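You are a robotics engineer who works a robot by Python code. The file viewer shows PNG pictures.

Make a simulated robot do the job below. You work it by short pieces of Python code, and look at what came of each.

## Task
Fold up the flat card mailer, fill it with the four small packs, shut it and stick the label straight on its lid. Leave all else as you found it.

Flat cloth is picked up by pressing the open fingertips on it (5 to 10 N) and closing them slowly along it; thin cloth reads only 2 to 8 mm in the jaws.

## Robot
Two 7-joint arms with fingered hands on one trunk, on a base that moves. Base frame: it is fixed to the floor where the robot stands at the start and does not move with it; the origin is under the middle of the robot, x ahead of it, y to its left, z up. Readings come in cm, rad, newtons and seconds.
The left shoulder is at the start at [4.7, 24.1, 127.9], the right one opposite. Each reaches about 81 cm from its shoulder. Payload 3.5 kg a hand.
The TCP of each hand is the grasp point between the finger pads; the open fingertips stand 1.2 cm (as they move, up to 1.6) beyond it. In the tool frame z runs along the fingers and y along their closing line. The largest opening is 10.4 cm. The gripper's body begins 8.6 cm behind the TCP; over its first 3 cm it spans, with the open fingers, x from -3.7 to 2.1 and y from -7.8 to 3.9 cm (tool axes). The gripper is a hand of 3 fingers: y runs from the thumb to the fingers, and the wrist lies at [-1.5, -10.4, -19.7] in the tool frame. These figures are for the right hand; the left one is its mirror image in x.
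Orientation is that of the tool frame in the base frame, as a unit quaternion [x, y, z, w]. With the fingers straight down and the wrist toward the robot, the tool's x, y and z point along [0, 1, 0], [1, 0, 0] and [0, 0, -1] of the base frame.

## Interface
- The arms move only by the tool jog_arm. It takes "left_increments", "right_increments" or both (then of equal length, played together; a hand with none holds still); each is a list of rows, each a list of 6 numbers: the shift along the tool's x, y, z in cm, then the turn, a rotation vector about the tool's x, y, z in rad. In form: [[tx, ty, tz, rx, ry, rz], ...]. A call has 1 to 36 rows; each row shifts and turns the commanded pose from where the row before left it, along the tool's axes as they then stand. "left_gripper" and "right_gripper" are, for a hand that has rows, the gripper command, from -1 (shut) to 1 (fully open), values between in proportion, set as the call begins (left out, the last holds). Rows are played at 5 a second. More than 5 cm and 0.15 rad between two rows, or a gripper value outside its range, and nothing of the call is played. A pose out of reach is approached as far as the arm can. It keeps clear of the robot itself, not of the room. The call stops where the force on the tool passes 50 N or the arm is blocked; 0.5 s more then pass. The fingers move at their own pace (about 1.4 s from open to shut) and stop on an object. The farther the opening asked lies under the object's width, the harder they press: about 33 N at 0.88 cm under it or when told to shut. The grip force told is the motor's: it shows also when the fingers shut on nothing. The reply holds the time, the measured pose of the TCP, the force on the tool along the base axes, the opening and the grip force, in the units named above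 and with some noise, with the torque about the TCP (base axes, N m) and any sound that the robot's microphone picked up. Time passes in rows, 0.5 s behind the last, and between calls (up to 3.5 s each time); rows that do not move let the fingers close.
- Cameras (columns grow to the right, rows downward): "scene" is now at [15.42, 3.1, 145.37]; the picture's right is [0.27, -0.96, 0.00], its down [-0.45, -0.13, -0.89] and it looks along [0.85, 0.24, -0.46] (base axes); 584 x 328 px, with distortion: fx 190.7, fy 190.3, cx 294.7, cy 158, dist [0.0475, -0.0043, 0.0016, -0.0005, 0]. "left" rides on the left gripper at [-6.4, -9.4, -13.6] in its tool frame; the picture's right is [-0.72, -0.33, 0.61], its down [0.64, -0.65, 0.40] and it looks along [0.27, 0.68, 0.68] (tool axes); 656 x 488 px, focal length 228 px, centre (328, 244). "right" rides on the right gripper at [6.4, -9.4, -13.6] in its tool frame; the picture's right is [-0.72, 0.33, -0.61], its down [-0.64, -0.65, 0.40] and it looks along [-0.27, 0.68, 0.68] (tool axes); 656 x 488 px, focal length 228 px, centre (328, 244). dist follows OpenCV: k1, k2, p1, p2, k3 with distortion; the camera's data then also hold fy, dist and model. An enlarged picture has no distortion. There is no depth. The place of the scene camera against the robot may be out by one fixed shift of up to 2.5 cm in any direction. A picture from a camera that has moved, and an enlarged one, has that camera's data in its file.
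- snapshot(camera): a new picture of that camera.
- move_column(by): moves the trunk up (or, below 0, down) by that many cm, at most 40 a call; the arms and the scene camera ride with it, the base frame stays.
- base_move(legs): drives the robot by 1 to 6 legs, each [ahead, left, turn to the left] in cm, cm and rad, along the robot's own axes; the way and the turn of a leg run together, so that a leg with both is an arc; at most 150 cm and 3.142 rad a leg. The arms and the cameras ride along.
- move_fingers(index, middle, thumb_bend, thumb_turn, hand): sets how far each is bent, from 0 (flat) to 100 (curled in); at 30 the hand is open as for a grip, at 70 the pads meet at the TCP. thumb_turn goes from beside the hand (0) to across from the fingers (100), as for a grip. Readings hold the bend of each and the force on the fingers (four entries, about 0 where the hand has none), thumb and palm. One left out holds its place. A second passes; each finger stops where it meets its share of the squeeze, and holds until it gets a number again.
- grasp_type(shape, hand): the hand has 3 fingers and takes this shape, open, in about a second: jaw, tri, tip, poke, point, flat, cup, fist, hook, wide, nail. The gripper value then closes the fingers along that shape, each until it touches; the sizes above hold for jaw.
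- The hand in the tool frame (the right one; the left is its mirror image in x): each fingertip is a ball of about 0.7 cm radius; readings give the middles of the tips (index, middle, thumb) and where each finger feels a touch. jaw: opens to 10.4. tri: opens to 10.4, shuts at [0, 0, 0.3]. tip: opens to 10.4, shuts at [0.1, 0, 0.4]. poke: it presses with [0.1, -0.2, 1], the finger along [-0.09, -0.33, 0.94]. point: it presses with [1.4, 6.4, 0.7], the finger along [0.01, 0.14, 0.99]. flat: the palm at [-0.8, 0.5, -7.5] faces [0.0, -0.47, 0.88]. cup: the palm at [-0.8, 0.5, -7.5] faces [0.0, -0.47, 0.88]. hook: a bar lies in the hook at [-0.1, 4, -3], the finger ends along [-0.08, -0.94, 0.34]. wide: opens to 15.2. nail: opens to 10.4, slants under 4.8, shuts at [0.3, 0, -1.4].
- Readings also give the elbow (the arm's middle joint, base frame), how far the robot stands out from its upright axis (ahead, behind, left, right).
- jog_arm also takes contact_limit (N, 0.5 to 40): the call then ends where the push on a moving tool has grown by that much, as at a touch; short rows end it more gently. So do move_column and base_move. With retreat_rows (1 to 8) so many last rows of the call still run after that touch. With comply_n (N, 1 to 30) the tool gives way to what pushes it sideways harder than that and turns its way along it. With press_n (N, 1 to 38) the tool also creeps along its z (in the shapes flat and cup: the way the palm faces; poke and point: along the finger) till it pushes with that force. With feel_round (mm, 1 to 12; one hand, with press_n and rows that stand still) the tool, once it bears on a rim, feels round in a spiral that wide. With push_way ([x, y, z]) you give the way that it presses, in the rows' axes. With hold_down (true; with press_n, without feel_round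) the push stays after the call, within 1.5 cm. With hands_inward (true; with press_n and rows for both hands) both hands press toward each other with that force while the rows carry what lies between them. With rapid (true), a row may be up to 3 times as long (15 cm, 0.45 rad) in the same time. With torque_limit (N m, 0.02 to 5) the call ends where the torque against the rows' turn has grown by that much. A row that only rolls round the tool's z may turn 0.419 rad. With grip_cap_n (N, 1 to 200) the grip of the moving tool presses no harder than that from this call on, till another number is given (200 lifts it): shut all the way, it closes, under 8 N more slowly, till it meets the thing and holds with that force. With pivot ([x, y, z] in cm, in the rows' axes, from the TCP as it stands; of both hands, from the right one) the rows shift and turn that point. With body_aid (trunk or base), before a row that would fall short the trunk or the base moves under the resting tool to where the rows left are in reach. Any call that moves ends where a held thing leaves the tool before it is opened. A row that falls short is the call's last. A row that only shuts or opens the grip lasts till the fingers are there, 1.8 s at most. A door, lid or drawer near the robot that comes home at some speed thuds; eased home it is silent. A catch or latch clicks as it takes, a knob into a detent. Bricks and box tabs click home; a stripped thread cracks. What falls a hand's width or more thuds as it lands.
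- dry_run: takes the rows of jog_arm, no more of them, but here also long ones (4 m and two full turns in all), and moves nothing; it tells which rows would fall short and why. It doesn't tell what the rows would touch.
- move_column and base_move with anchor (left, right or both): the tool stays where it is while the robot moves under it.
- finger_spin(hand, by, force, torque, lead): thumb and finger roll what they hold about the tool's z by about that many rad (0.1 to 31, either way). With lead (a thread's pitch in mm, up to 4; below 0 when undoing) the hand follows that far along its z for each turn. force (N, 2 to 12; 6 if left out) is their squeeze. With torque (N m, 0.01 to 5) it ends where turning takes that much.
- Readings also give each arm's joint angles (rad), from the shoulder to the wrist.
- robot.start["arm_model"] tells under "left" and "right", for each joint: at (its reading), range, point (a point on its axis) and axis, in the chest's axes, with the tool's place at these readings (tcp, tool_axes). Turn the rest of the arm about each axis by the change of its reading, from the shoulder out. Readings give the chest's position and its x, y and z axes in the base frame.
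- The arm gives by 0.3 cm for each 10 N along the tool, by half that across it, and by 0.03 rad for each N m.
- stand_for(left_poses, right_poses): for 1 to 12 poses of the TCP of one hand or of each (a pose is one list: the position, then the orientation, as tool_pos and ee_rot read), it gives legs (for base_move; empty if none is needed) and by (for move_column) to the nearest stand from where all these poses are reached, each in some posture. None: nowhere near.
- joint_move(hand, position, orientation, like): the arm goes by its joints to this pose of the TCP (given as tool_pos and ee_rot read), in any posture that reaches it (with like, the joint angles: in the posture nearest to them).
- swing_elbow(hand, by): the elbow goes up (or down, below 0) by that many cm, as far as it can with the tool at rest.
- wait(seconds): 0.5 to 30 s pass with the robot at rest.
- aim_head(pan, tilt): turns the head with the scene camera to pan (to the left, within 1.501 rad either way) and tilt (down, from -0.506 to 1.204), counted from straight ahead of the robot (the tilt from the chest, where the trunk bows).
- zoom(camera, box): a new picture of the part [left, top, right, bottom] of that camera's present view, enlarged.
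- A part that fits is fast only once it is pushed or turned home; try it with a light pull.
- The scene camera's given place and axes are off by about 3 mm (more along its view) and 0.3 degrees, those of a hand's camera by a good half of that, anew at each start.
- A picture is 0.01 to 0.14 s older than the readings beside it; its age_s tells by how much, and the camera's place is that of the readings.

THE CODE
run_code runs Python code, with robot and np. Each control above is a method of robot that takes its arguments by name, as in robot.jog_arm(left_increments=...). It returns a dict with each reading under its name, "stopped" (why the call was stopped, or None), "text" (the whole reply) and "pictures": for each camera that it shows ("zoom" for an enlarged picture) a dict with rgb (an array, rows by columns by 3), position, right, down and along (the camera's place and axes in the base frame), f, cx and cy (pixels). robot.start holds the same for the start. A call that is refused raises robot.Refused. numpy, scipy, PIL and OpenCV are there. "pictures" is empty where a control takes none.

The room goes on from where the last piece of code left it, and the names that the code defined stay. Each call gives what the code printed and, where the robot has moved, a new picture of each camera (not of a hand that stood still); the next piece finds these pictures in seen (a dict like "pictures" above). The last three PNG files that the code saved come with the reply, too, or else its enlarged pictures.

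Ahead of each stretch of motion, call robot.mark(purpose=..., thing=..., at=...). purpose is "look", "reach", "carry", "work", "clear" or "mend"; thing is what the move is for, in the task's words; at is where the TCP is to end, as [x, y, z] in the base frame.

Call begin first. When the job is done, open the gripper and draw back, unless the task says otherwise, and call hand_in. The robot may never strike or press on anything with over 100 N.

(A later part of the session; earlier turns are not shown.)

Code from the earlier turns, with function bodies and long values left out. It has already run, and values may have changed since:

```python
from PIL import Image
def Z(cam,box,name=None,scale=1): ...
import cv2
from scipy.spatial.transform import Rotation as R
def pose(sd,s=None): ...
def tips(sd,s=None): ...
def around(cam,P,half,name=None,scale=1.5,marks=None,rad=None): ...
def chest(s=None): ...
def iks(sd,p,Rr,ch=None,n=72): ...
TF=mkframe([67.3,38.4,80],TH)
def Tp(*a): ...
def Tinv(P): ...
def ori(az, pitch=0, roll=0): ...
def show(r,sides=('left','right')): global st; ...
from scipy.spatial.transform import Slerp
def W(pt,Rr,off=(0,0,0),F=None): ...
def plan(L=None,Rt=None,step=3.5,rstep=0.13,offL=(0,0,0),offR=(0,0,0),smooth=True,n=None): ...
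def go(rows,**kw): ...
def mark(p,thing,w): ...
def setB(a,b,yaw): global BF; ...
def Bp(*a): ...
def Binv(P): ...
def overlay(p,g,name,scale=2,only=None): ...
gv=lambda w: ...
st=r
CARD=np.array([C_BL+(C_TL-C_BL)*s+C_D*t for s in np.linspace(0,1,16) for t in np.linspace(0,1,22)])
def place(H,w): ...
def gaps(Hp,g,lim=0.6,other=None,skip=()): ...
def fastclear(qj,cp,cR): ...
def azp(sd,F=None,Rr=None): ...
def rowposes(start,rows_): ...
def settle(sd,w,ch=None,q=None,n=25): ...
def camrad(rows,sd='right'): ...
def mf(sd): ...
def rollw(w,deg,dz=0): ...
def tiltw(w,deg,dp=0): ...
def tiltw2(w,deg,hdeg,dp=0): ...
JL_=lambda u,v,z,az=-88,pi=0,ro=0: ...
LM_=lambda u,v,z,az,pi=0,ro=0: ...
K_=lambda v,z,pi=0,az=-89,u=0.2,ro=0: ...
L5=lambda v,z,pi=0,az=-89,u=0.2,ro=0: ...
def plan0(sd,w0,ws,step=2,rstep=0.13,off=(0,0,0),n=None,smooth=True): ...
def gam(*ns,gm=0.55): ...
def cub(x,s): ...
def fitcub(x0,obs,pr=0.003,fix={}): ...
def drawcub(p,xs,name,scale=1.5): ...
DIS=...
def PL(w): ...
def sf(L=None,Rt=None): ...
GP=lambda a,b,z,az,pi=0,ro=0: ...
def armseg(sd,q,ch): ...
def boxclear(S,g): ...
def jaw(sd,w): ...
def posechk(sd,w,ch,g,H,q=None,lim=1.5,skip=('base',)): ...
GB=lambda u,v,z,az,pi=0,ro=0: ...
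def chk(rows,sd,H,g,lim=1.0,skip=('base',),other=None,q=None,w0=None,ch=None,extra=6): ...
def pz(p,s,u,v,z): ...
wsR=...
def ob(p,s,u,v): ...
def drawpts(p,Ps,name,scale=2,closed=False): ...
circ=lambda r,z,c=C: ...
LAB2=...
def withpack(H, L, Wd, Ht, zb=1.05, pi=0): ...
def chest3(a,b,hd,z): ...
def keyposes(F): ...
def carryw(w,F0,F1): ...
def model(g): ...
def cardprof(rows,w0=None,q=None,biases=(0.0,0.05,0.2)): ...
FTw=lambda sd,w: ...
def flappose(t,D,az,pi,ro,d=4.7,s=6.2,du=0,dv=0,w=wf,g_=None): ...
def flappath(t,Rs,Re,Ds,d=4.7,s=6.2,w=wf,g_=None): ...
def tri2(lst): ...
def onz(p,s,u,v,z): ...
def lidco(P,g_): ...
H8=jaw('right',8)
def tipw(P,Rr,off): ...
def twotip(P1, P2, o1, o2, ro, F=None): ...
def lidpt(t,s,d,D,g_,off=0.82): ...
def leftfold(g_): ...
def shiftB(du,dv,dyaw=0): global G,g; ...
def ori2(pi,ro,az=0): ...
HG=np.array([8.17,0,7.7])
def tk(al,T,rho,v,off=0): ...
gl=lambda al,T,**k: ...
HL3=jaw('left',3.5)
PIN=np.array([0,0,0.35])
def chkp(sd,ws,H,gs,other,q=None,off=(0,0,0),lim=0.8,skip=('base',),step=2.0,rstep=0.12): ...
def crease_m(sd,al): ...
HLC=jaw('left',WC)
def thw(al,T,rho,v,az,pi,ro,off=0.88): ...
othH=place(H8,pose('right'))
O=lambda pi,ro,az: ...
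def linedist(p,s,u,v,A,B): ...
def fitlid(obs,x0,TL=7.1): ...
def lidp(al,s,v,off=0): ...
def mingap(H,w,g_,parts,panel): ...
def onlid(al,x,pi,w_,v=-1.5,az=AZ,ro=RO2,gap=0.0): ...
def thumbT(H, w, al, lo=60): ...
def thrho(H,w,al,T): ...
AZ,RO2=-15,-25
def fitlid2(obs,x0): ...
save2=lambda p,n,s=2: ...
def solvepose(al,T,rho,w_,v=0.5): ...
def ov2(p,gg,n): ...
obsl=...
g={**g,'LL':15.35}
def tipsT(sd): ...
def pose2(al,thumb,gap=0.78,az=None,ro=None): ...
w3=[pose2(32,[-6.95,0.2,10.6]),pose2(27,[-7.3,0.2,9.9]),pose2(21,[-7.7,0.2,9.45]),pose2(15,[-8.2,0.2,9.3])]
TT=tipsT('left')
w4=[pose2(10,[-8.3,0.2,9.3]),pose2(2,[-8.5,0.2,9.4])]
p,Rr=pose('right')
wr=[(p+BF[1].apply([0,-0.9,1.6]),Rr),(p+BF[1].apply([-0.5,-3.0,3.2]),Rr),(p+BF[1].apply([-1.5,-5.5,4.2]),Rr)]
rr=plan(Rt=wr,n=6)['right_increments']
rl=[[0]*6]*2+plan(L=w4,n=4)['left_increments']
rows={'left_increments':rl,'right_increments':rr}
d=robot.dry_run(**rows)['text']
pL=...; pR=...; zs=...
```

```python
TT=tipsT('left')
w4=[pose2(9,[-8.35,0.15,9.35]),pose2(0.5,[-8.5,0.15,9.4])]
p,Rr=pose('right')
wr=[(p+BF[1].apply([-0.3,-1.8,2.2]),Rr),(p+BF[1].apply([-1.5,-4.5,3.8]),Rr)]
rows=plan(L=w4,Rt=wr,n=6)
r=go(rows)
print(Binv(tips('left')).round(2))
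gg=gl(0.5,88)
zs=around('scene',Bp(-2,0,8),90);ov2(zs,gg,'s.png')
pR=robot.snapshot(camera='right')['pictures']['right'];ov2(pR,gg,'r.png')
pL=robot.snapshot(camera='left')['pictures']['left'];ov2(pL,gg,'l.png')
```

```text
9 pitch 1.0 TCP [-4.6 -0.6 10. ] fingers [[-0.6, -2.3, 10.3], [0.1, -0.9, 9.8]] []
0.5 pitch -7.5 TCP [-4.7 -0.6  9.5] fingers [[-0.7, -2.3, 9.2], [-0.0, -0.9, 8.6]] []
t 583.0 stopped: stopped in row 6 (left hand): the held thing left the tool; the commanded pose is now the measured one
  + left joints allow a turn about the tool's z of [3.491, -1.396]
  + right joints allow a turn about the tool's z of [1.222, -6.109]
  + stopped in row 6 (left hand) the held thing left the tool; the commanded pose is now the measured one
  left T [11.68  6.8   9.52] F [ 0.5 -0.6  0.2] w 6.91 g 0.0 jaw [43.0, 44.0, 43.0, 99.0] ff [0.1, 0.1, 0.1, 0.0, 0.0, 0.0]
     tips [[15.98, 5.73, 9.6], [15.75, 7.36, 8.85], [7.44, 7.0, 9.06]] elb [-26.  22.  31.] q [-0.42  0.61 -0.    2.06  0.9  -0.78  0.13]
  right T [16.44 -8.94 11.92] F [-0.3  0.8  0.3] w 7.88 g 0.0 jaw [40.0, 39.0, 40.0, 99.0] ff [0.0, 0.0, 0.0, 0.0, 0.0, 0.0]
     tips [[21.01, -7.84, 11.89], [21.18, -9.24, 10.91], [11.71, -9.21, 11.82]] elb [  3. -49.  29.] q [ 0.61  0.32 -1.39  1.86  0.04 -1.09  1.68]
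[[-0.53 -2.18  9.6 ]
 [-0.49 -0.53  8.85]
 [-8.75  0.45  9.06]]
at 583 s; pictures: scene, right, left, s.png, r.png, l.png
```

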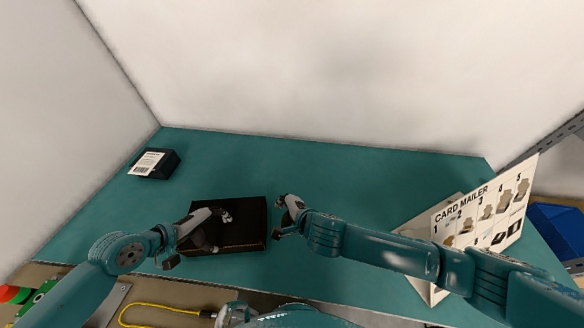

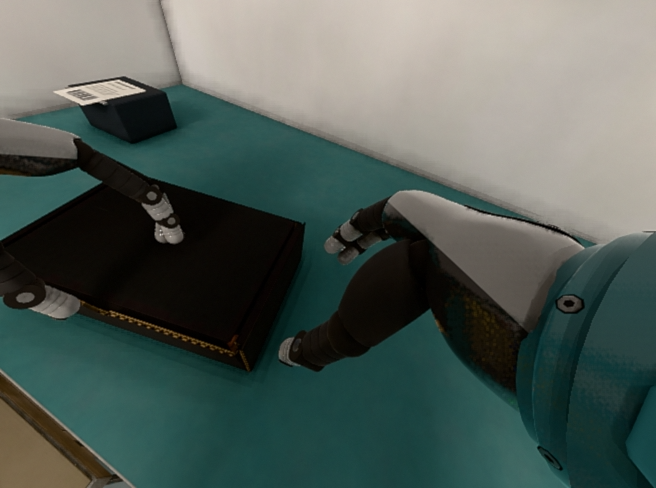

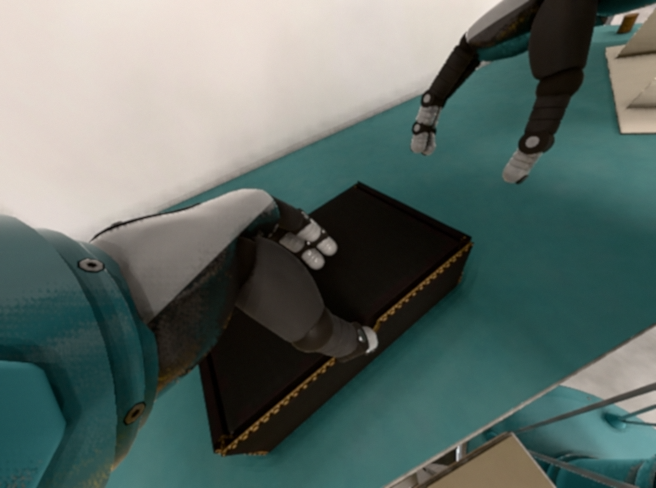

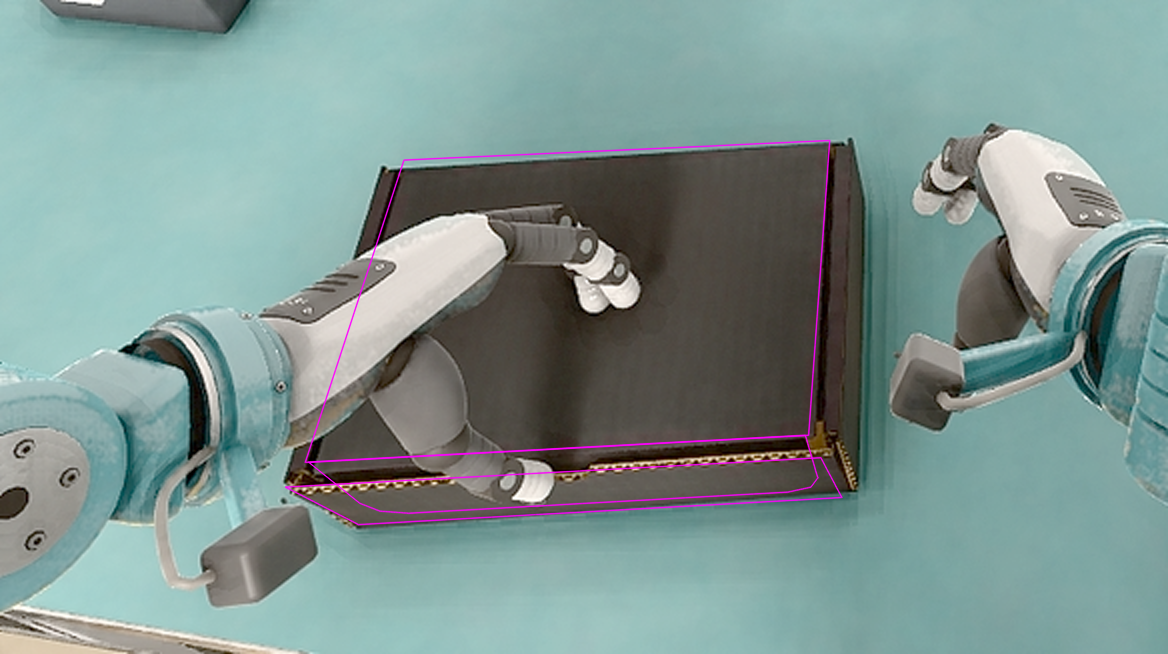

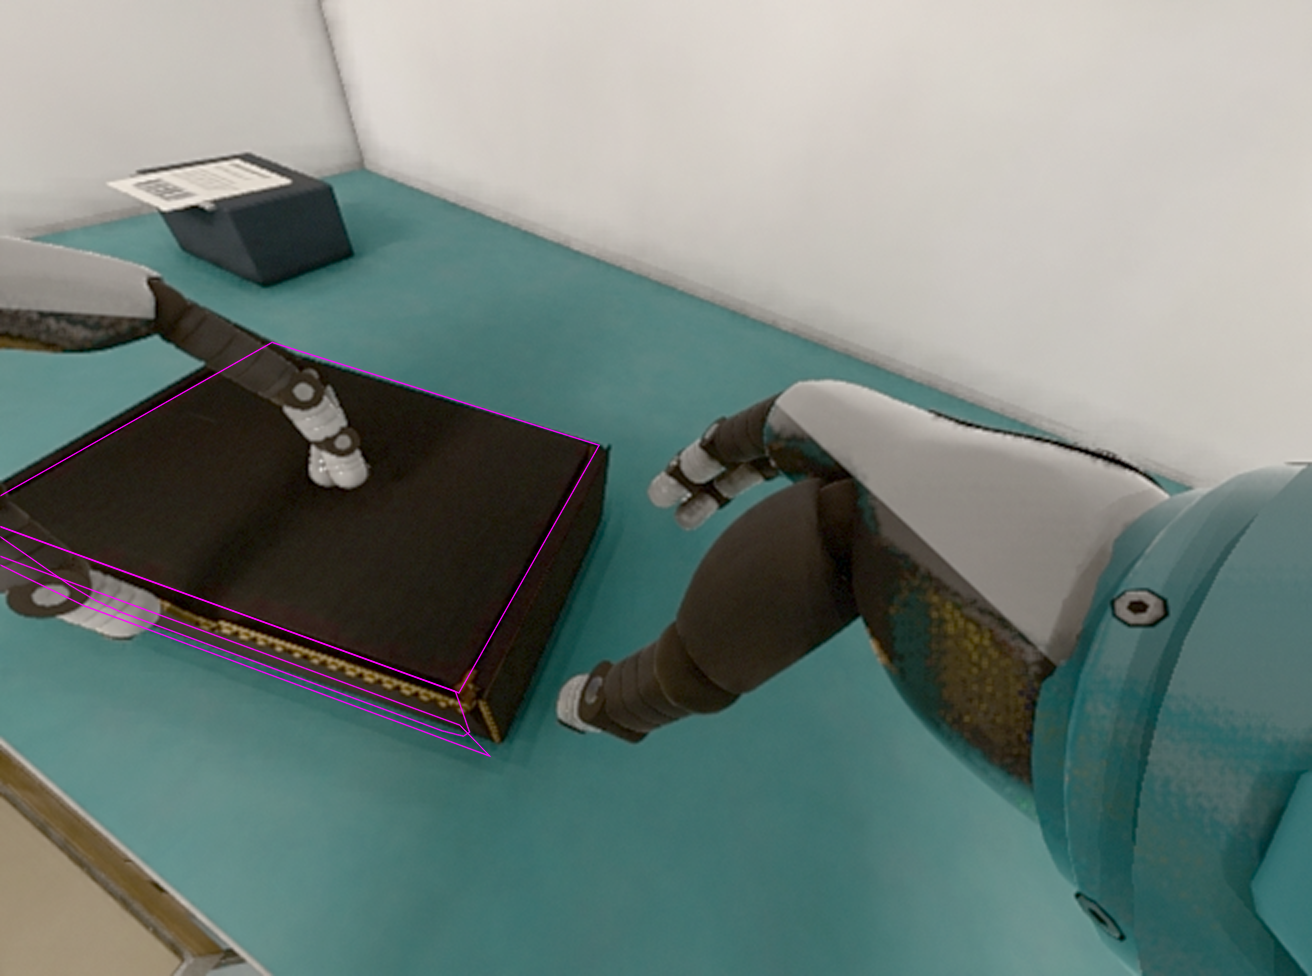

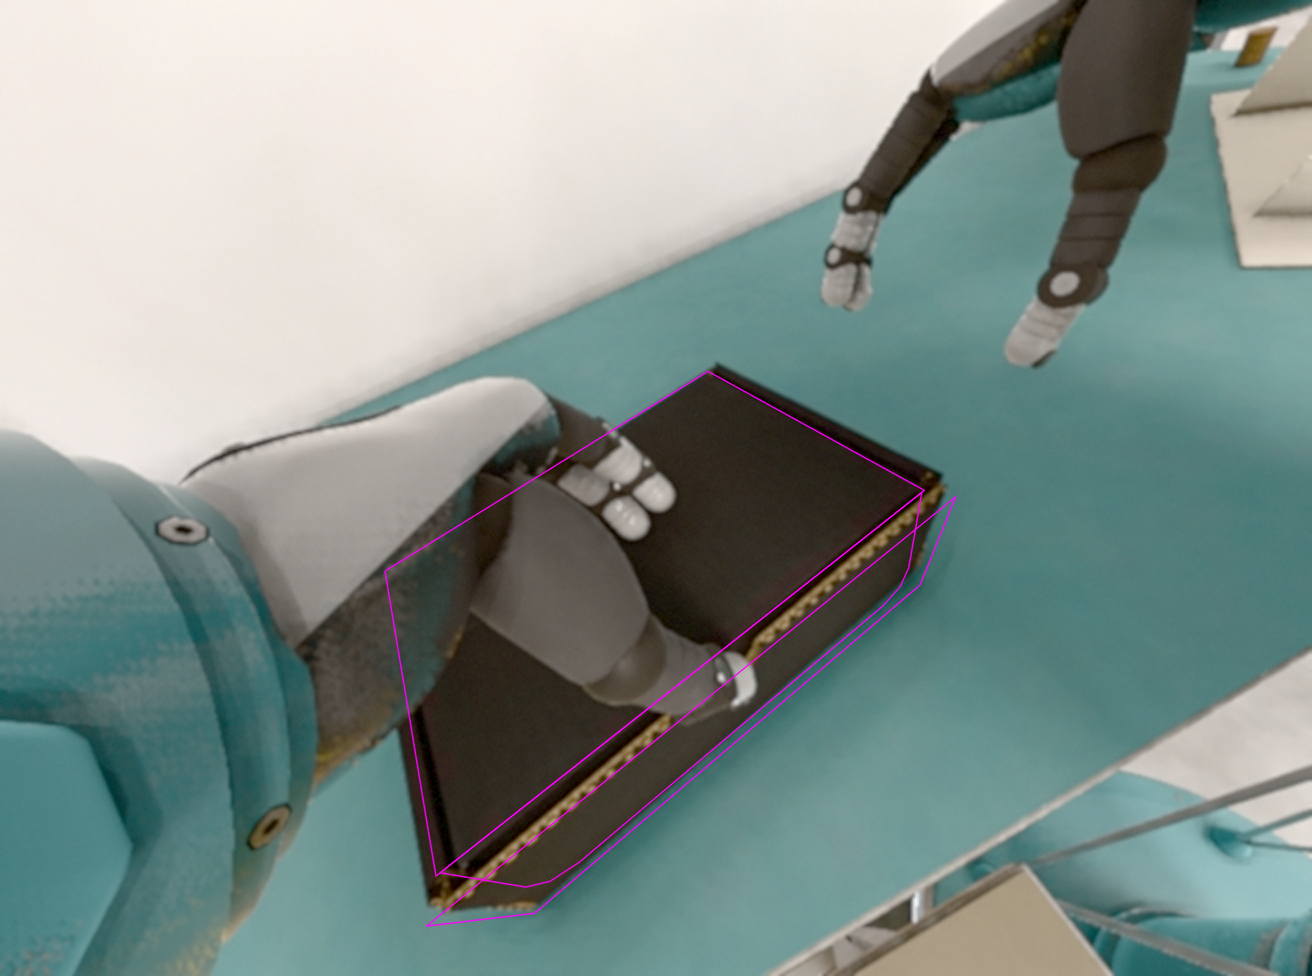

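```python
def sv(p,n,s=1.6,gm=0.55): Image.fromarray(cv2.resize((255*(np.asarray(p['rgb'])/255.)**gm).astype('uint8'),None,fx=s,fy=s,interpolation=cv2.INTER_CUBIC)).save(n)
z1=around('right',Bp(-7,-10.5,7.7),55);sv(z1,'r.png')
z2=around('left',Bp(-7,-10.5,7.7),55);sv(z2,'l.png')
z3=around('scene',Bp(-6,-10.5,7.7),28);sv(z3,'s.png',1.8)
```

```text
at 583 s; pictures: r.png, l.png, s.png
```

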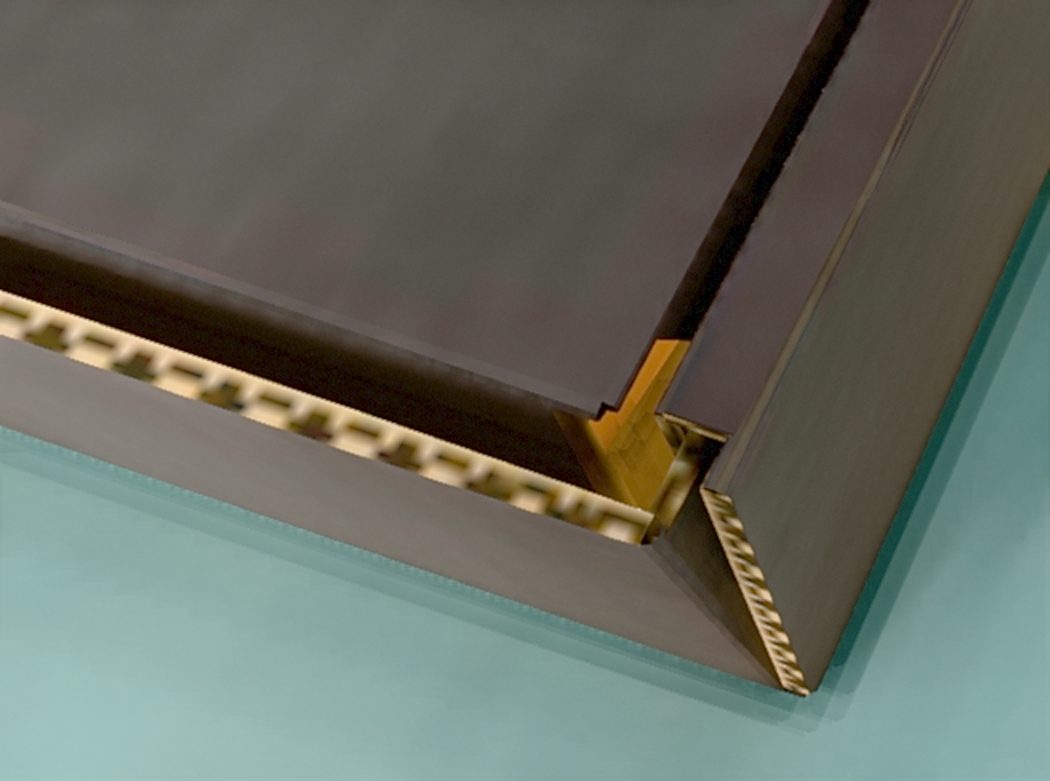

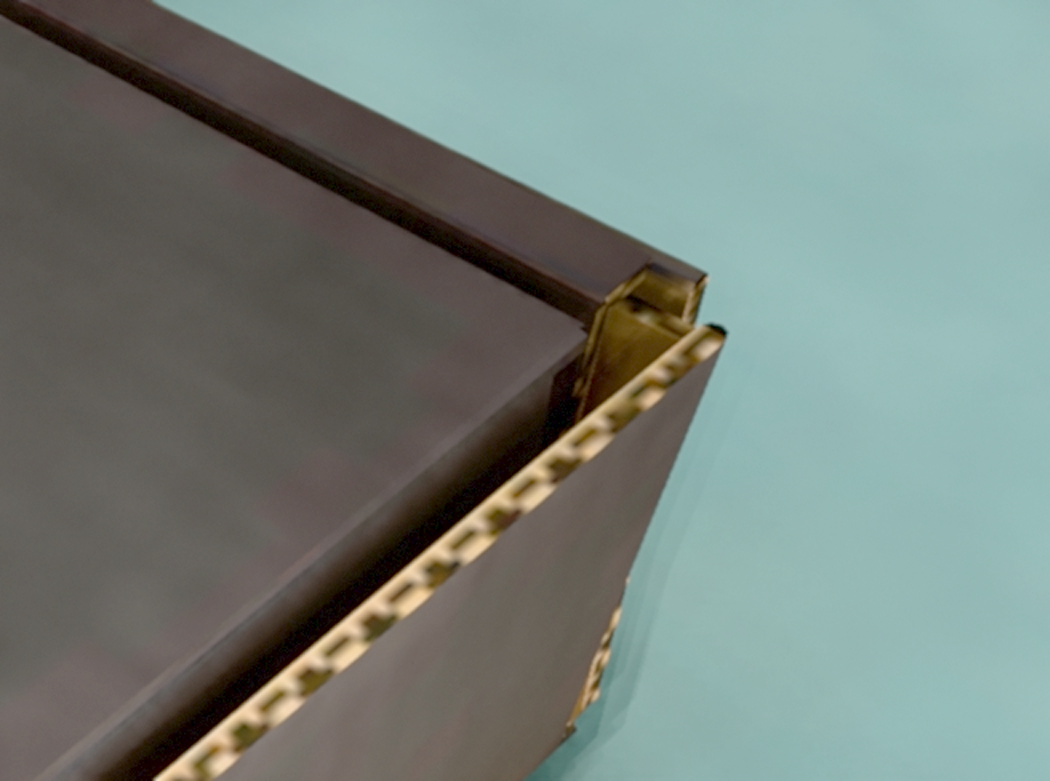

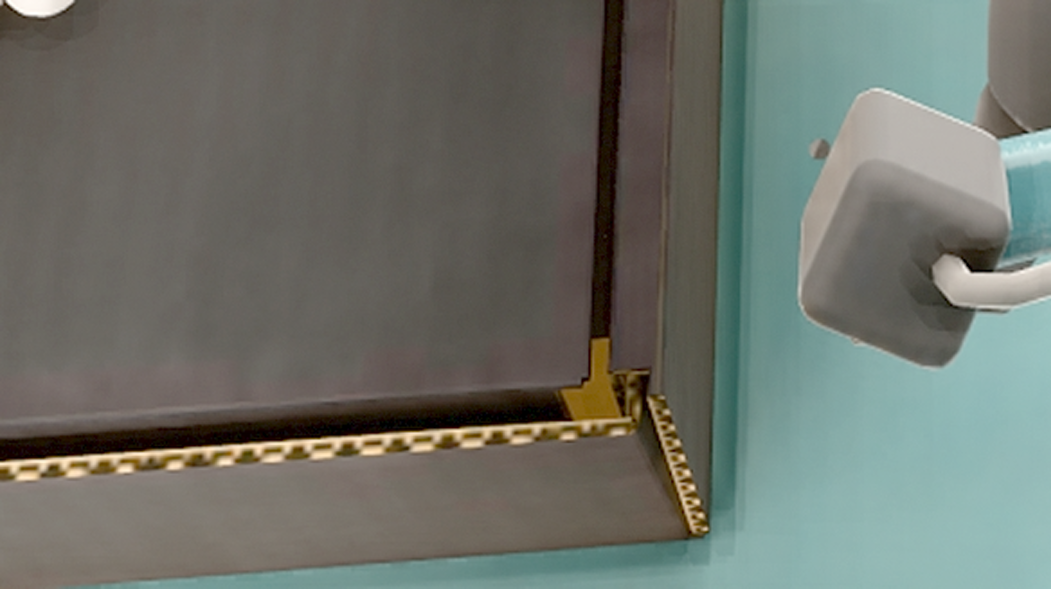

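```python
for n,l in dict(lid=[(z1,1.6,617,408),(z2,1.6,584,324),(z3,1.8,589,378)],spine_in=[(z1,1.6,664,411),(z2,1.6,607,297),(z3,1.8,613,369)],spine_out=[(z1,1.6,727,437),(z2,1.6,648,264),(z3,1.8,650,370)],front=[(z1,1.6,645,544),(z2,1.6,727,338),(z3,1.8,633,433)]).items():
    X,e=tri2(l);X2,_=tri2(l[:2]);print(n,Binv(X).round(2),e,Binv(X2).round(2))
zc=around('scene',Tp(9,-58,12),62);sv(zc,'s.png',2.2,0.9)
```

```text
lid [ -6.99 -11.4    7.8 ] [0.22, 0.13, 0.33] [ -6.92 -11.25   7.97]
spine_in [ -6.91 -11.78   7.82] [0.23, 0.11, 0.31] [ -6.85 -11.62   7.98]
spine_out [ -6.91 -12.35   7.78] [0.24, 0.13, 0.34] [ -6.85 -12.18   7.97]
front [ -7.83 -12.13   7.65] [0.24, 0.12, 0.34] [ -7.75 -11.97   7.84]
at 583 s; pictures: s.png
```

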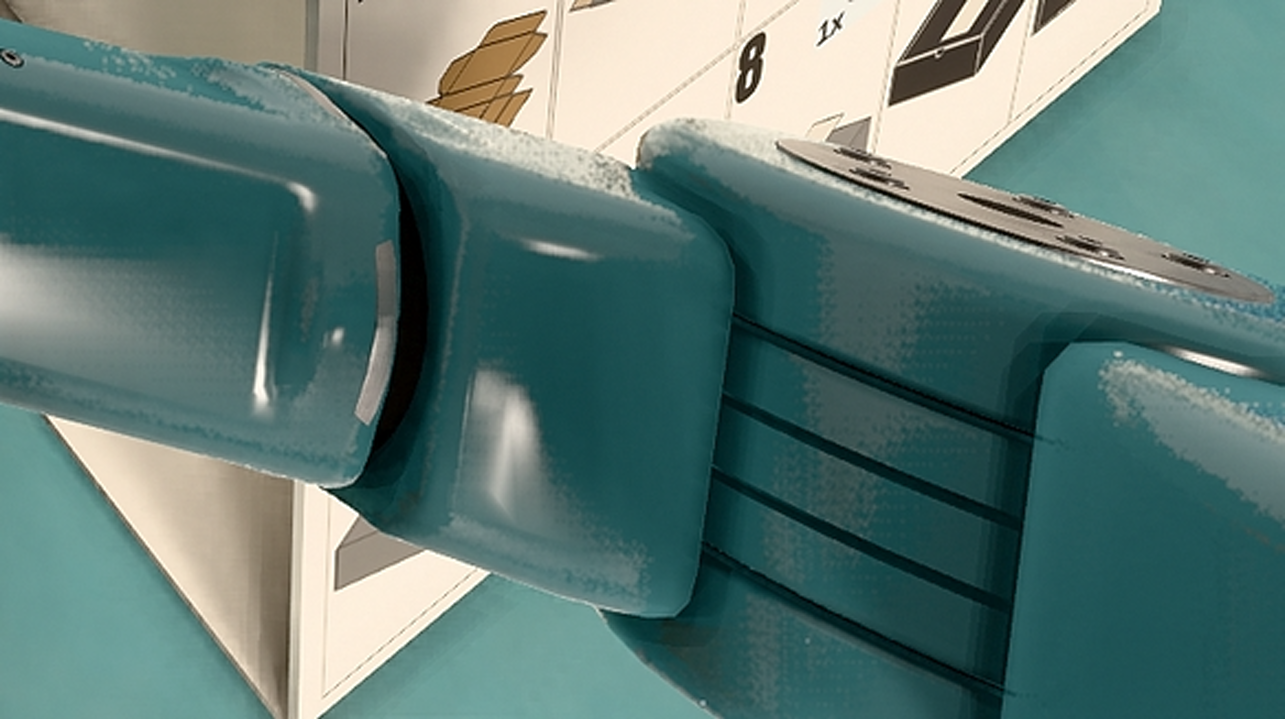

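```python
print(LAB2,DIS);print(st['trunk travel left (down, up)'],st['robot x, y, heading'],[ (k,st[k]) for k in st if 'chest' in k])
z1=around('right',Tp(35,46,7),50);sv(z1,'r.png',1.6,0.8)
z2=around('scene',Tp(35,46,6),36);sv(z2,'s.png',1.9,0.8)
```

```text
[36.18 46.28 -0.47 11.49  7.72  7.29] [39.31 46.6  -0.64 10.83 11.97  7.26]
[-43.1, 32.3] [43.36, 26.82, -0.284] [('chest position', [44.79, 26.29, 133.75]), ('chest axes', [[0.959, -0.2796, -0.0466], [0.2799, 0.96, -0.0005], [0.0448, -0.0126, 0.9989]])]
at 583 s; pictures: r.png, s.png
```

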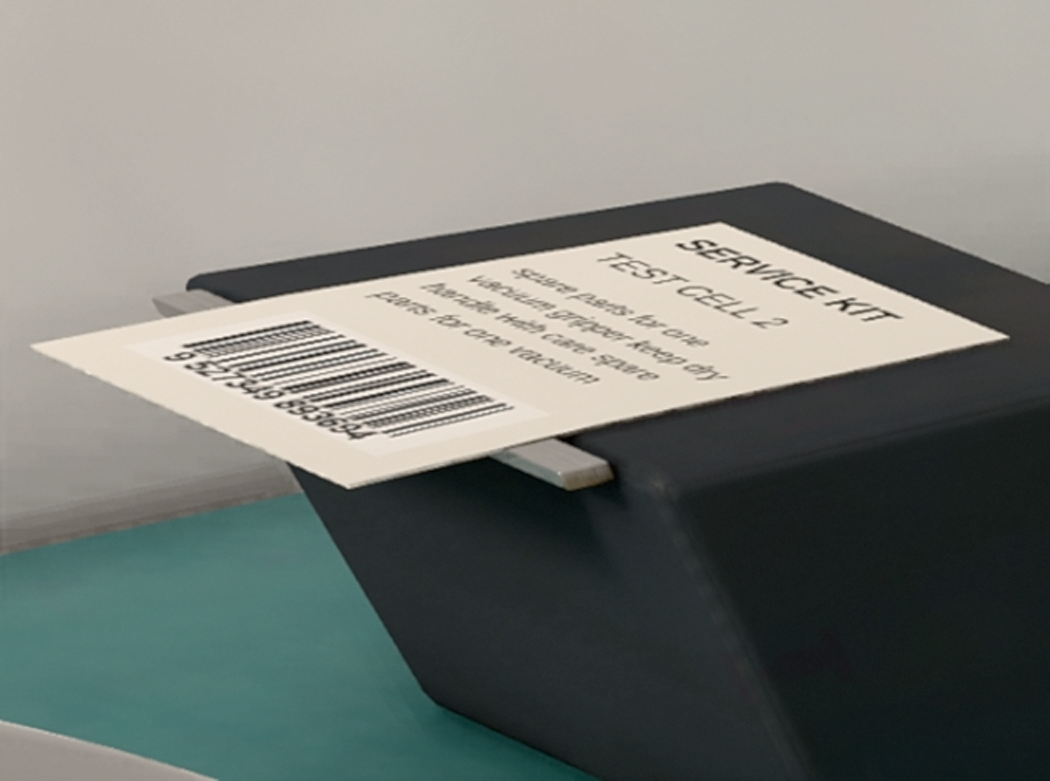

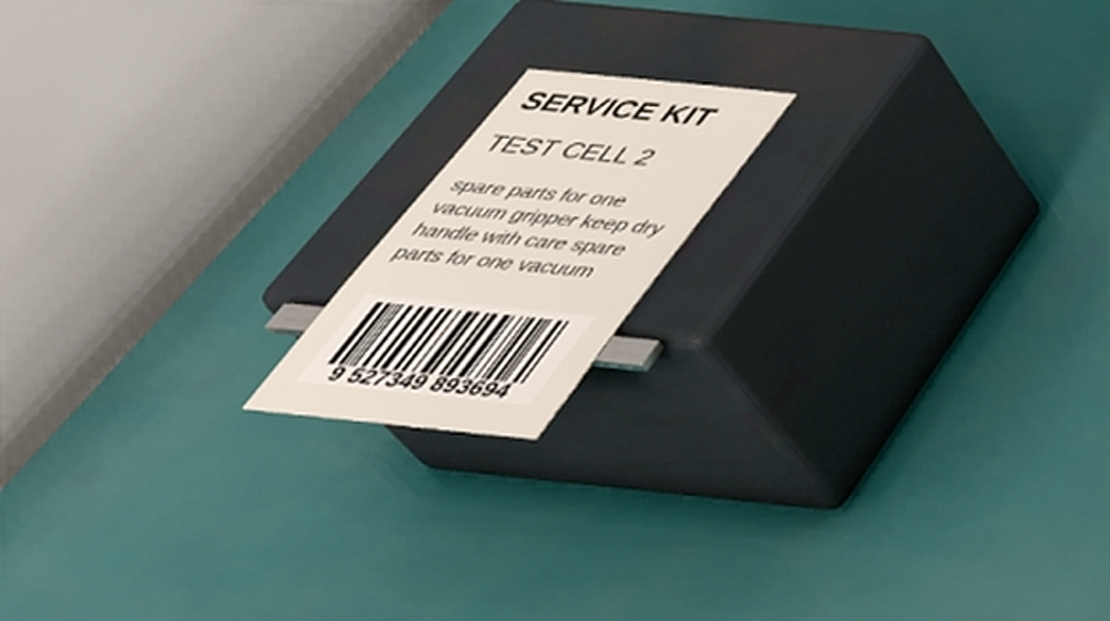

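```python
LC={}
for n,l in dict(nl=[(z1,1.6,31,346),(z2,1.9,244,408)],nr=[(z1,1.6,350,488),(z2,1.9,538,440)],fr=[(z1,1.6,1008,337),(z2,1.9,797,93)],fl=[(z1,1.6,720,222),(z2,1.9,528,68)],bar=[(z1,1.6,571,476),(z2,1.9,645,363)]).items():
    X,e=tri2(l);LC[n]=Tinv(X);print(n,LC[n].round(2),e)
gc=gl(0,88)
def OL(azr,th,yaw): # hand for a label heading yaw whose far end hangs th degrees down
    return R.from_euler('z',yaw,degrees=True)*R.from_euler('y',th,degrees=True)*ori(azr,86,0)
HLp=jaw('left',0.1)
for azr in (0,12,24):
    for z in (126,122,118,114):
        ch=chest3(-18.7,-19.0,3.3,z)
        wp=W([31.7,46.3-azr*0.04,7.3],OL(azr,29,-0.5),PIN);wq=W([-3.9,-azr*0.04,9.7],OL(azr,24,0),PIN,BF)
        a=posechk('left',wp,ch,gc,HLp,q=np.array(st['left_joint angles']));b=posechk('left',wq,ch,gc,HLp,q=np.array(st['left_joint angles']),lim=0.5)
        print(azr,z,'pick',a[0],a[1],'| place',b[0],b[1],b[2],'wrist',Tinv(wq[0]+wq[1].apply([1.5,-10.4,-19.7])).round(0),'cam',Tinv(wq[0]+wq[1].apply([-6.9,-10.2,-14.4])).round(0))
```

```text
nl [30.44 50.38  7.49] [0.01, 0.01]
nr [30.31 42.56  7.52] [0.01, 0.01]
fr [41.74 42.46  7.68] [0.09, 0.09]
fl [41.87 50.23  7.65] [0.06, 0.06]
bar [32.87 41.4   7.45] [0.02, 0.02]
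0 126 pick d61 card99 m0.00 e124.3 box38.4 [-40.  -9.  39.] | place d36 card99 m0.41 e0.0 box14.0 [-35.   4.  23.] [] wrist [-10.   5.  10.] cam [-4. -2.  8.]
0 122 pick d58 card99 m0.34 e0.0 box15.0 [-4. 28. 24.] | place d32 card99 m0.33 e0.0 box14.0 [-36.   4.  21.] [] wrist [-10.   5.  10.] cam [-4. -2.  8.]
0 118 pick d55 card99 m0.80 e0.0 box17.3 [-9. 31. 22.] | place d28 card99 m0.17 e0.0 box14.0 [-36.   3.  20.] [] wrist [-10.   5.  10.] cam [-4. -2.  8.]
0 114 pick d53 card99 m1.04 e0.0 box18.5 [-12.  33.  21.] | place d24 card99 m0.01 e0.0 box14.0 [-37.   3.  18.] [] wrist [-10.   5.  10.] cam [-4. -2.  8.]
12 126 pick d58 card99 m0.44 e0.0 box13.7 [-6. 26. 25.] | place d37 card99 m0.19 e0.0 box13.9 [-34.  -2.  23.] [] wrist [-9.  0. 10.] cam [-2. -6.  7.]
12 122 pick d55 card99 m0.87 e0.0 box14.8 [-11.  28.  22.] | place d33 card99 m0.16 e0.0 box13.9 [-34.  -3.  22.] [] wrist [-9.  0. 10.] cam [-2. -6.  7.]
12 118 pick d52 card99 m1.12 e0.0 box15.4 [-13.  30.  19.] | place d28 card99 m0.14 e0.0 box13.9 [-35.  -4.  20.] [] wrist [-9.  0. 10.] cam [-2. -6.  7.]
12 114 pick d49 card99 m1.06 e0.0 box15.8 [-15.  31.  17.] | place d24 card99 m0.03 e0.0 box13.9 [-35.  -4.  19.] [] wrist [-9.  0. 10.] cam [-2. -6.  7.]
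24 126 pick d56 card99 m0.78 e0.0 box10.6 [-9. 24. 22.] | place d38 card99 m0.00 e0.0 box12.9 [-31.  -7.  24.] [] wrist [-8. -4.  9.] cam [ 1. -8.  6.]
24 122 pick d52 card99 m1.05 e0.0 box10.5 [-12.  24.  18.] | place d34 card99 m0.00 e0.0 box12.9 [-32.  -8.  22.] [] wrist [-8. -4.  9.] cam [ 1. -8.  6.]
24 118 pick d49 card99 m1.08 e0.0 box10.6 [-14.  25.  15.] | place d30 card99 m0.00 e0.0 box12.9 [-33.  -8.  20.] [] wrist [-8. -4.  9.] cam [ 1. -8.  6.]
24 114 pick d46 card99 m1.01 e0.0 box10.9 [-15.  26.  11.] | place d26 card99 m0.00 e0.0 box12.9 [-34.  -8.  19.] [] wrist [-8. -4.  9.] cam [ 1. -8.  6.]
at 583 s; pictures: none, as the robot has not moved
```

```python
zc=Z('scene',[478,195,532,255]);sv(zc,'s.png',2.0,0.9)
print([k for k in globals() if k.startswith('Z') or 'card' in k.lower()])
```

```text
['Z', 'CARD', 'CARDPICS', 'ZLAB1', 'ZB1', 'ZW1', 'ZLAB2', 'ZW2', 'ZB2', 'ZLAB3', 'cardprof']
at 583 s; pictures: s.png
```

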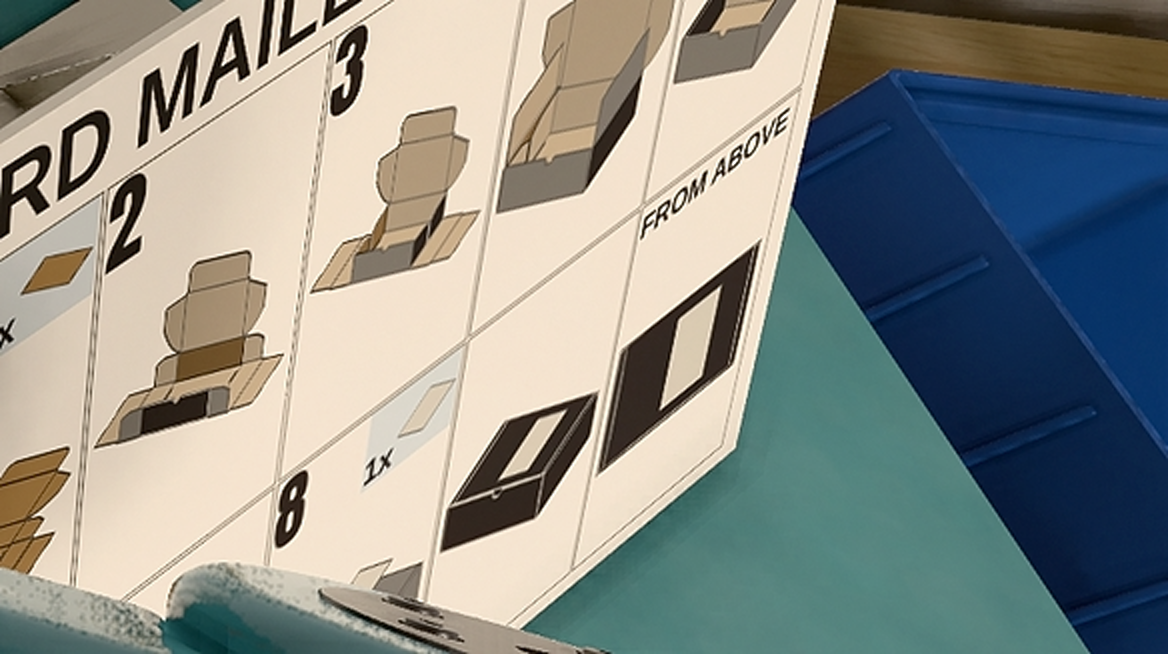

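```python
def handcard(rows,H):
    o=[]
    for w in rowposes(pose('right'),rows['right_increments']):
        S=np.vstack(list(place(H,w).values()));o.append((np.linalg.norm(S[:,None,:3]-CARD[None],axis=2)-S[:,None,3]).min())
    print('   hand-card',np.round(o).astype(int).tolist())
print(Tinv(pose('right')[0]),azp('right'),st['right_joint angles'])
cands={'A':[GP(13,-20,14,20,5,15),GP(5,-33,14,42,8,5),GP(-5,-44,12,42,10,0),GP(-14,-52,7,32,10,0)],
'B':[GP(13,-20,13,18,8,15),GP(5,-34,11,35,14,5),GP(-5,-45,8,35,16,0),GP(-14,-53,4,30,14,0)],
'C':[GP(13,-20,13,25,0,15),GP(4,-33,10,50,0,5),GP(-6,-43,6,50,4,0),GP(-15,-50,3,40,8,0)]}
for k,ws in cands.items():
    rows=plan(Rt=ws,step=3.8,rstep=0.13);print(k)
    chk(rows,'right',H8,gc,1.0);camrad(rows);cardprof(rows);handcard(rows,H8);print('  ',robot.dry_run(**rows)['text'].split('\n')[0])
```

```text
[16.44 -8.94 11.92] (np.float64(-4.8), np.float64(-2.0), np.float64(30.4)) [0.613, 0.323, -1.386, 1.857, 0.037, -1.087, 1.684]
A
right rows 15 card 11.3 armbox 24.8 margin 0.00 err -24.8 end [-1.15 -0.04  0.66  2.03 -1.42  0.97  1.34] [-41. -45.  41.]
cam radius min 18.5, z min 19.8
   b 0.0 [10, 11, 12, 13, 15, 16, 17, 19, 22, 24, 27, 30, 32, 34, 36] m0.00 [ 0.   1.4 -2.   2.  -1.6 -1.1  2.3]
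   b 0.05 [11, 12, 13, 14, 15, 16, 17, 19, 22, 24, 27, 30, 32, 34, 36] m0.00 [-0.5  1.5 -1.4  2.  -1.7 -1.   2.3]
   b 0.2 [12, 13, 15, 15, 15, 16, 17, 19, 22, 24, 23, 26, 27, 31, 35] m0.00 [-1.2 -0.   0.6  2.  -1.4  0.9  1.3]
   hand-card [16, 15, 13, 12, 11, 10, 10, 10, 10, 10, 10, 10, 11, 12, 13]
   every row is in reach
B
right rows 15 card 11.6 armbox 24.4 margin 0.00 err -12.2 end [-1.15  0.38  0.32  1.87 -0.68  0.58  0.82] [-38. -56.  41.]
cam radius min 17.6, z min 15.8
   b 0.0 [11, 11, 13, 14, 15, 17, 18, 19, 21, 24, 26, 29, 31, 34, 36] m0.14 [-0.1  1.3 -1.9  1.8 -1.7 -1.2  2.4]
   b 0.05 [11, 12, 14, 15, 16, 17, 18, 19, 21, 24, 26, 29, 31, 34, 36] m0.14 [-0.6  1.3 -1.3  1.8 -1.8 -1.1  2.5]
   b 0.2 [12, 14, 16, 16, 16, 17, 18, 19, 21, 24, 25, 25, 26, 27, 29] m0.00 [-1.2  0.5  0.3  1.9 -0.4  0.5  0.6]
   hand-card [17, 15, 14, 13, 11, 10, 10, 9, 9, 9, 8, 8, 9, 10, 12]
   every row is in reach
C
right rows 15 card 10.8 armbox 24.6 margin 0.00 err -13.0 end [-1.15  0.68  0.12  2.   -0.34  0.31  0.47] [-33. -63.  43.]
cam radius min 20.0, z min 16.2
   b 0.0 [10, 10, 11, 11, 12, 13, 14, 15, 17, 19, 22, 25, 28, 31, 34] m0.14 [-0.1  1.3 -1.8  1.9 -1.7 -0.9  2.2]
   b 0.05 [10, 10, 11, 12, 12, 13, 14, 15, 17, 19, 22, 25, 28, 31, 34] m0.14 [-0.6  1.3 -1.2  1.9 -1.8 -0.8  2.3]
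   b 0.2 [11, 12, 13, 13, 13, 13, 14, 15, 17, 19, 22, 25, 25, 25, 27] m0.00 [-1.2  0.6  0.1  2.  -0.5  0.3  0.6]
   hand-card [16, 14, 12, 11, 9, 9, 8, 9, 10, 10, 11, 11, 11, 12, 13]
   every row is in reach
at 583 s; pictures: scene
```

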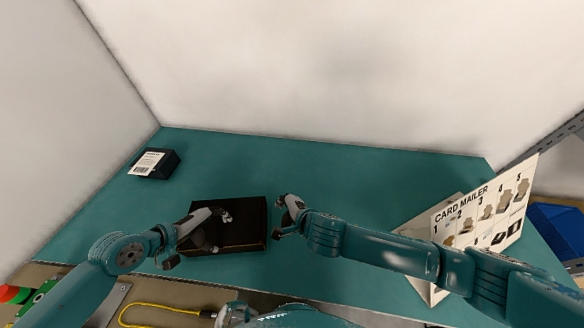

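```python
AZR=6
RP=OL(AZR,28,-0.5)
print(azp('left',RP and TF[1]*RP))
wait=W([26.5,45.0,25.0],RP,PIN)
p,Rr=pose('left')
slq=Slerp([0,1],R.concatenate([Rr,wait[1]]))
lw=[(p+[0,0,3.0],Rr),(Tp(15,14,17),slq([0.25])[0]),(Tp(21,30,22.5),slq([0.65])[0]),wait]
wsR=[GP(13,-20,13,25,0,15),GP(4.3,-33,10,51,0,5),GP(-6,-43,6,50,4,0),GP(-15,-51,1,38,8,0)]
rows=plan(L=lw,Rt=wsR,step=3.6,rstep=0.13)
chk(rows,'right',H8,gc,1.0);camrad(rows);cardprof(rows);handcard(rows,H8)
chk(rows,'left',HLC,gc,0.8);camrad(rows,'left')
print(robot.dry_run(**rows)['text'])
OBS=np.array([[a,b,z] for a in (-1,-5,-9) for b in (43,47,51,55) for z in (7,)]+[[-4,52,14]]+[[a,b,4] for a in (-10.5,-15,-20) for b in (32,37)])
def obsclear(w,q,ch,H):
    S=np.vstack(list(place(H,w).values()));A=armseg('left',q,ch)
    return round(float((np.linalg.norm(S[:,None,:3]-OBS[None],axis=2)-S[:,None,3]).min()),1),round(float(np.linalg.norm(np.array(A)[:,None,:3]-OBS[None],axis=2).min()),1)
ch=chest3(-18.7,-19.0,3.3,121)
for P in ([26.5,45,12.3],[28.6,45.6,9],[31.7,46.2,7.55]):
    w=W(P,RP,PIN);q,c,m,e,E=settle('left',w,ch,np.array([0.5,0.9,0.2,1.0,0.5,0.3,0]));print(P,'d%.0f'%iks('left',*w,ch,n=4)[1],m,e,E,obsclear(w,q,ch,HL3),gaps(place(HL3,w),None,4))
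```

```text
Traceback (most recent call last):
  File "code310", line 3, in <module>
    print(azp('left',RP and TF[1]*RP))
          ~~~^^^^^^^^^^^^^^^^^^^^^^^^
  File "code86", line 3, in azp
    M=(F[1].inv()*(Rr or pose(sd)[1])).as_matrix()@np.array([[0,1,0],[1,0,0],[0,0,-1.]]).T
       ~^^^
TypeError: Single rotation is not subscriptable.
at 583 s; pictures: none, as the robot has not moved
```

```python
wait=W([26.5,45.0,25.0],RP,PIN)
p,Rr=pose('left')
slq=Slerp([0,1],R.concatenate([Rr,wait[1]]))
lw=[(p+[0,0,3.0],Rr),(Tp(15,14,17),slq([0.25])[0]),(Tp(21,30,22.5),slq([0.65])[0]),wait]
wsR=[GP(13,-20,13,25,0,15),GP(4.3,-33,10,51,0,5),GP(-6,-43,6,50,4,0),GP(-15,-51,1,38,8,0)]
rows=plan(L=lw,Rt=wsR,step=3.6,rstep=0.13)
chk(rows,'right',H8,gc,1.0);camrad(rows);cardprof(rows);handcard(rows,H8)
chk(rows,'left',HLC,gc,0.8);camrad(rows,'left')
print(robot.dry_run(**rows)['text'])
OBS=np.array([[a,b,z] for a in (-1,-5,-9) for b in (43,47,51,55) for z in (7,)]+[[-4,52,14]]+[[a,b,4] for a in (-10.5,-15,-20) for b in (32,37)])
def obsclear(w,q,ch,H):
    S=np.vstack(list(place(H,w).values()));A=armseg('left',q,ch)
    return round(float((np.linalg.norm(S[:,None,:3]-OBS[None],axis=2)-S[:,None,3]).min()),1),round(float(np.linalg.norm(np.array(A)[:,None,:3]-OBS[None],axis=2).min()),1)
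ch=chest3(-18.7,-19.0,3.3,121)
for P in ([26.5,45,12.3],[28.6,45.6,9],[31.7,46.2,7.55]):
    w=W(P,RP,PIN);q,c,m,e,E=settle('left',w,ch,np.array([0.5,0.9,0.2,1.0,0.5,0.3,0]));print(P,'d%.0f'%iks('left',*w,ch,n=4)[1],m,e,E,obsclear(w,q,ch,HL3),gaps(place(HL3,w),None,4))
```

```text
right rows 16 card 10.8 armbox 24.6 margin 0.00 err -8.1 end [-1.15  0.75 -0.01  1.86 -0.01  0.33  0.2 ] [-32. -64.  43.]
   15 [-15.  -51.    1.3] [('thumb', 'table', -0.2), ('index', 'table', 1.0), ('middle', 'table', 0.9)]
cam radius min 20.2, z min 14.2
   b 0.0 [10, 10, 11, 11, 12, 13, 13, 14, 16, 18, 21, 23, 26, 28, 31, 33] m0.14 [-0.1  1.3 -1.8  1.8 -1.7 -1.   2.3]
   b 0.05 [10, 10, 11, 12, 12, 13, 13, 14, 16, 18, 21, 23, 26, 28, 31, 33] m0.14 [-0.6  1.3 -1.1  1.8 -1.8 -0.8  2.3]
   b 0.2 [11, 12, 13, 13, 13, 13, 13, 14, 16, 18, 21, 23, 26, 25, 26, 28] m0.00 [-1.2  0.6  0.1  1.9 -0.4  0.4  0.5]
   hand-card [16, 14, 12, 11, 9, 9, 8, 8, 9, 10, 11, 11, 11, 11, 11, 12]
left rows 16 card 99.0 armbox 17.6 margin 0.30 err -0.0 end [-0.13  1.01  0.04  1.15  0.37  0.58  0.65] [-18.  31.  38.]
cam radius min 32.7, z min 23.8
every row is in reach
left fingertips at the last pose, as now bent (base frame): [[109.4, 70.4, 108.8], [109.7, 72.1, 108.6], [105.2, 72.5, 101.5]]
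right fingertips at the last pose, as now bent (base frame): [[40.2, -2.7, 81.8], [40.8, -4.3, 81.7], [31.5, -6.2, 80.4]]
[26.5, 45, 12.3] d50 0.91 0.0 [-18.  31.  25.] (4.2, 8.6) []
[28.6, 45.6, 9] d53 1.0 0.0 [-14.  30.  23.] (3.6, 7.1) []
[31.7, 46.2, 7.55] d56 0.76 0.0 [-9. 29. 22.] (5.9, 8.0) []
at 583 s; pictures: scene
```

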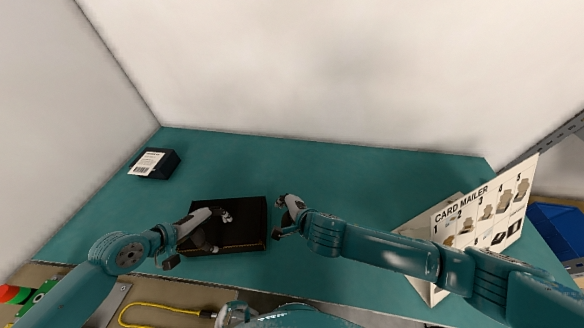

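```python
mark('reach','label',wait)
r=go(rows,left_gripper=gv(3.5))
print(fastclear(np.array(st['right_joint angles']),*chest()),st['chest position'])
```

```text
t 587.4 stopped: None
  + left joints allow a turn about the tool's z of [1.92, -1.222]
  + right joints allow a turn about the tool's z of [4.189, -1.222]
  left T [26.35 44.76 25.46] F [-0.1  0.1 -0.1] w 3.54 g 0.1 jaw [56.0, 56.0, 56.0, 100.0] ff [0.0, 0.0, 0.0, 0.1, 0.0, 0.0]
     tips [[28.0, 44.18, 27.32], [27.95, 45.94, 27.3], [25.21, 44.77, 23.12]] elb [-14.  23.  29.] q [ 0.1   0.57  0.68  1.15  2.09 -0.76 -1.7 ]
  right T [-14.95 -51.12   1.31] F [ 0.9 -0.   0.4] w 7.88 g 0.1 jaw [40.0, 39.0, 40.0, 99.0] ff [0.0, 0.1, 0.0, 0.1, 0.1, 0.0]
     tips [[-11.68, -47.78, 1.72], [-10.55, -49.08, 1.6], [-18.64, -53.95, 0.35]] elb [-14. -71.  43.] q [-0.07  1.3  -1.83  1.84 -1.66 -0.97  2.31]
33.64208217826464 [44.86, 26.31, 133.74]
at 587 s; pictures: scene, right, left
```

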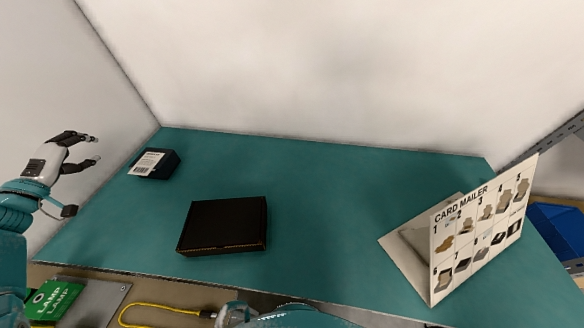

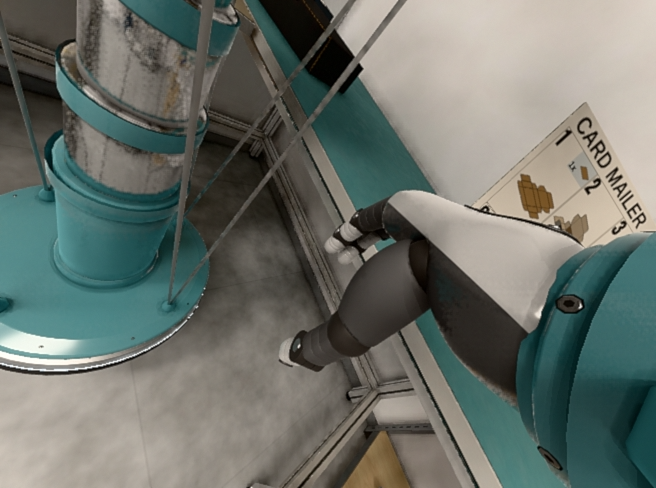

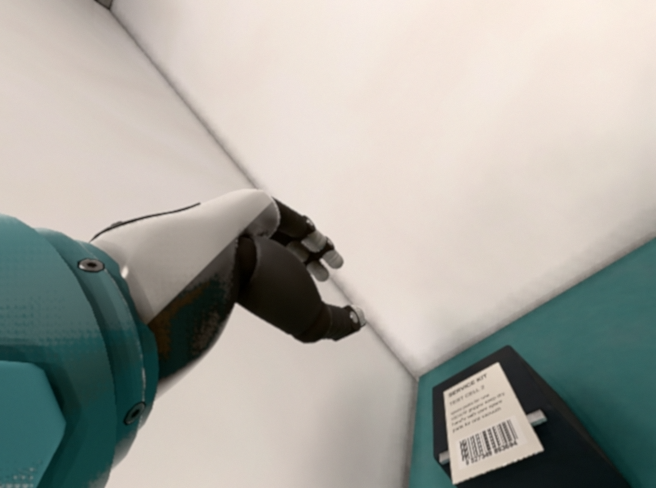

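```python
zB=around('scene',Bp(0,0,6),62);ZBOX1=zB
q={**zB,'rgb':(255*(np.asarray(zB['rgb'])/255.)**0.6).astype('uint8')};overlay(q,gl(0,88),'s.png',2,only=('lid','F','SR','SL','base'))
zL=around('left',Tp(36,46,7.5),95);sv(zL,'l.png',1.8,0.8)
zRr=around('right',Bp(0,-3,6),90);sv(zRr,'r.png',1.6,0.55)
```

```text
at 587 s; pictures: s.png, l.png, r.png
```

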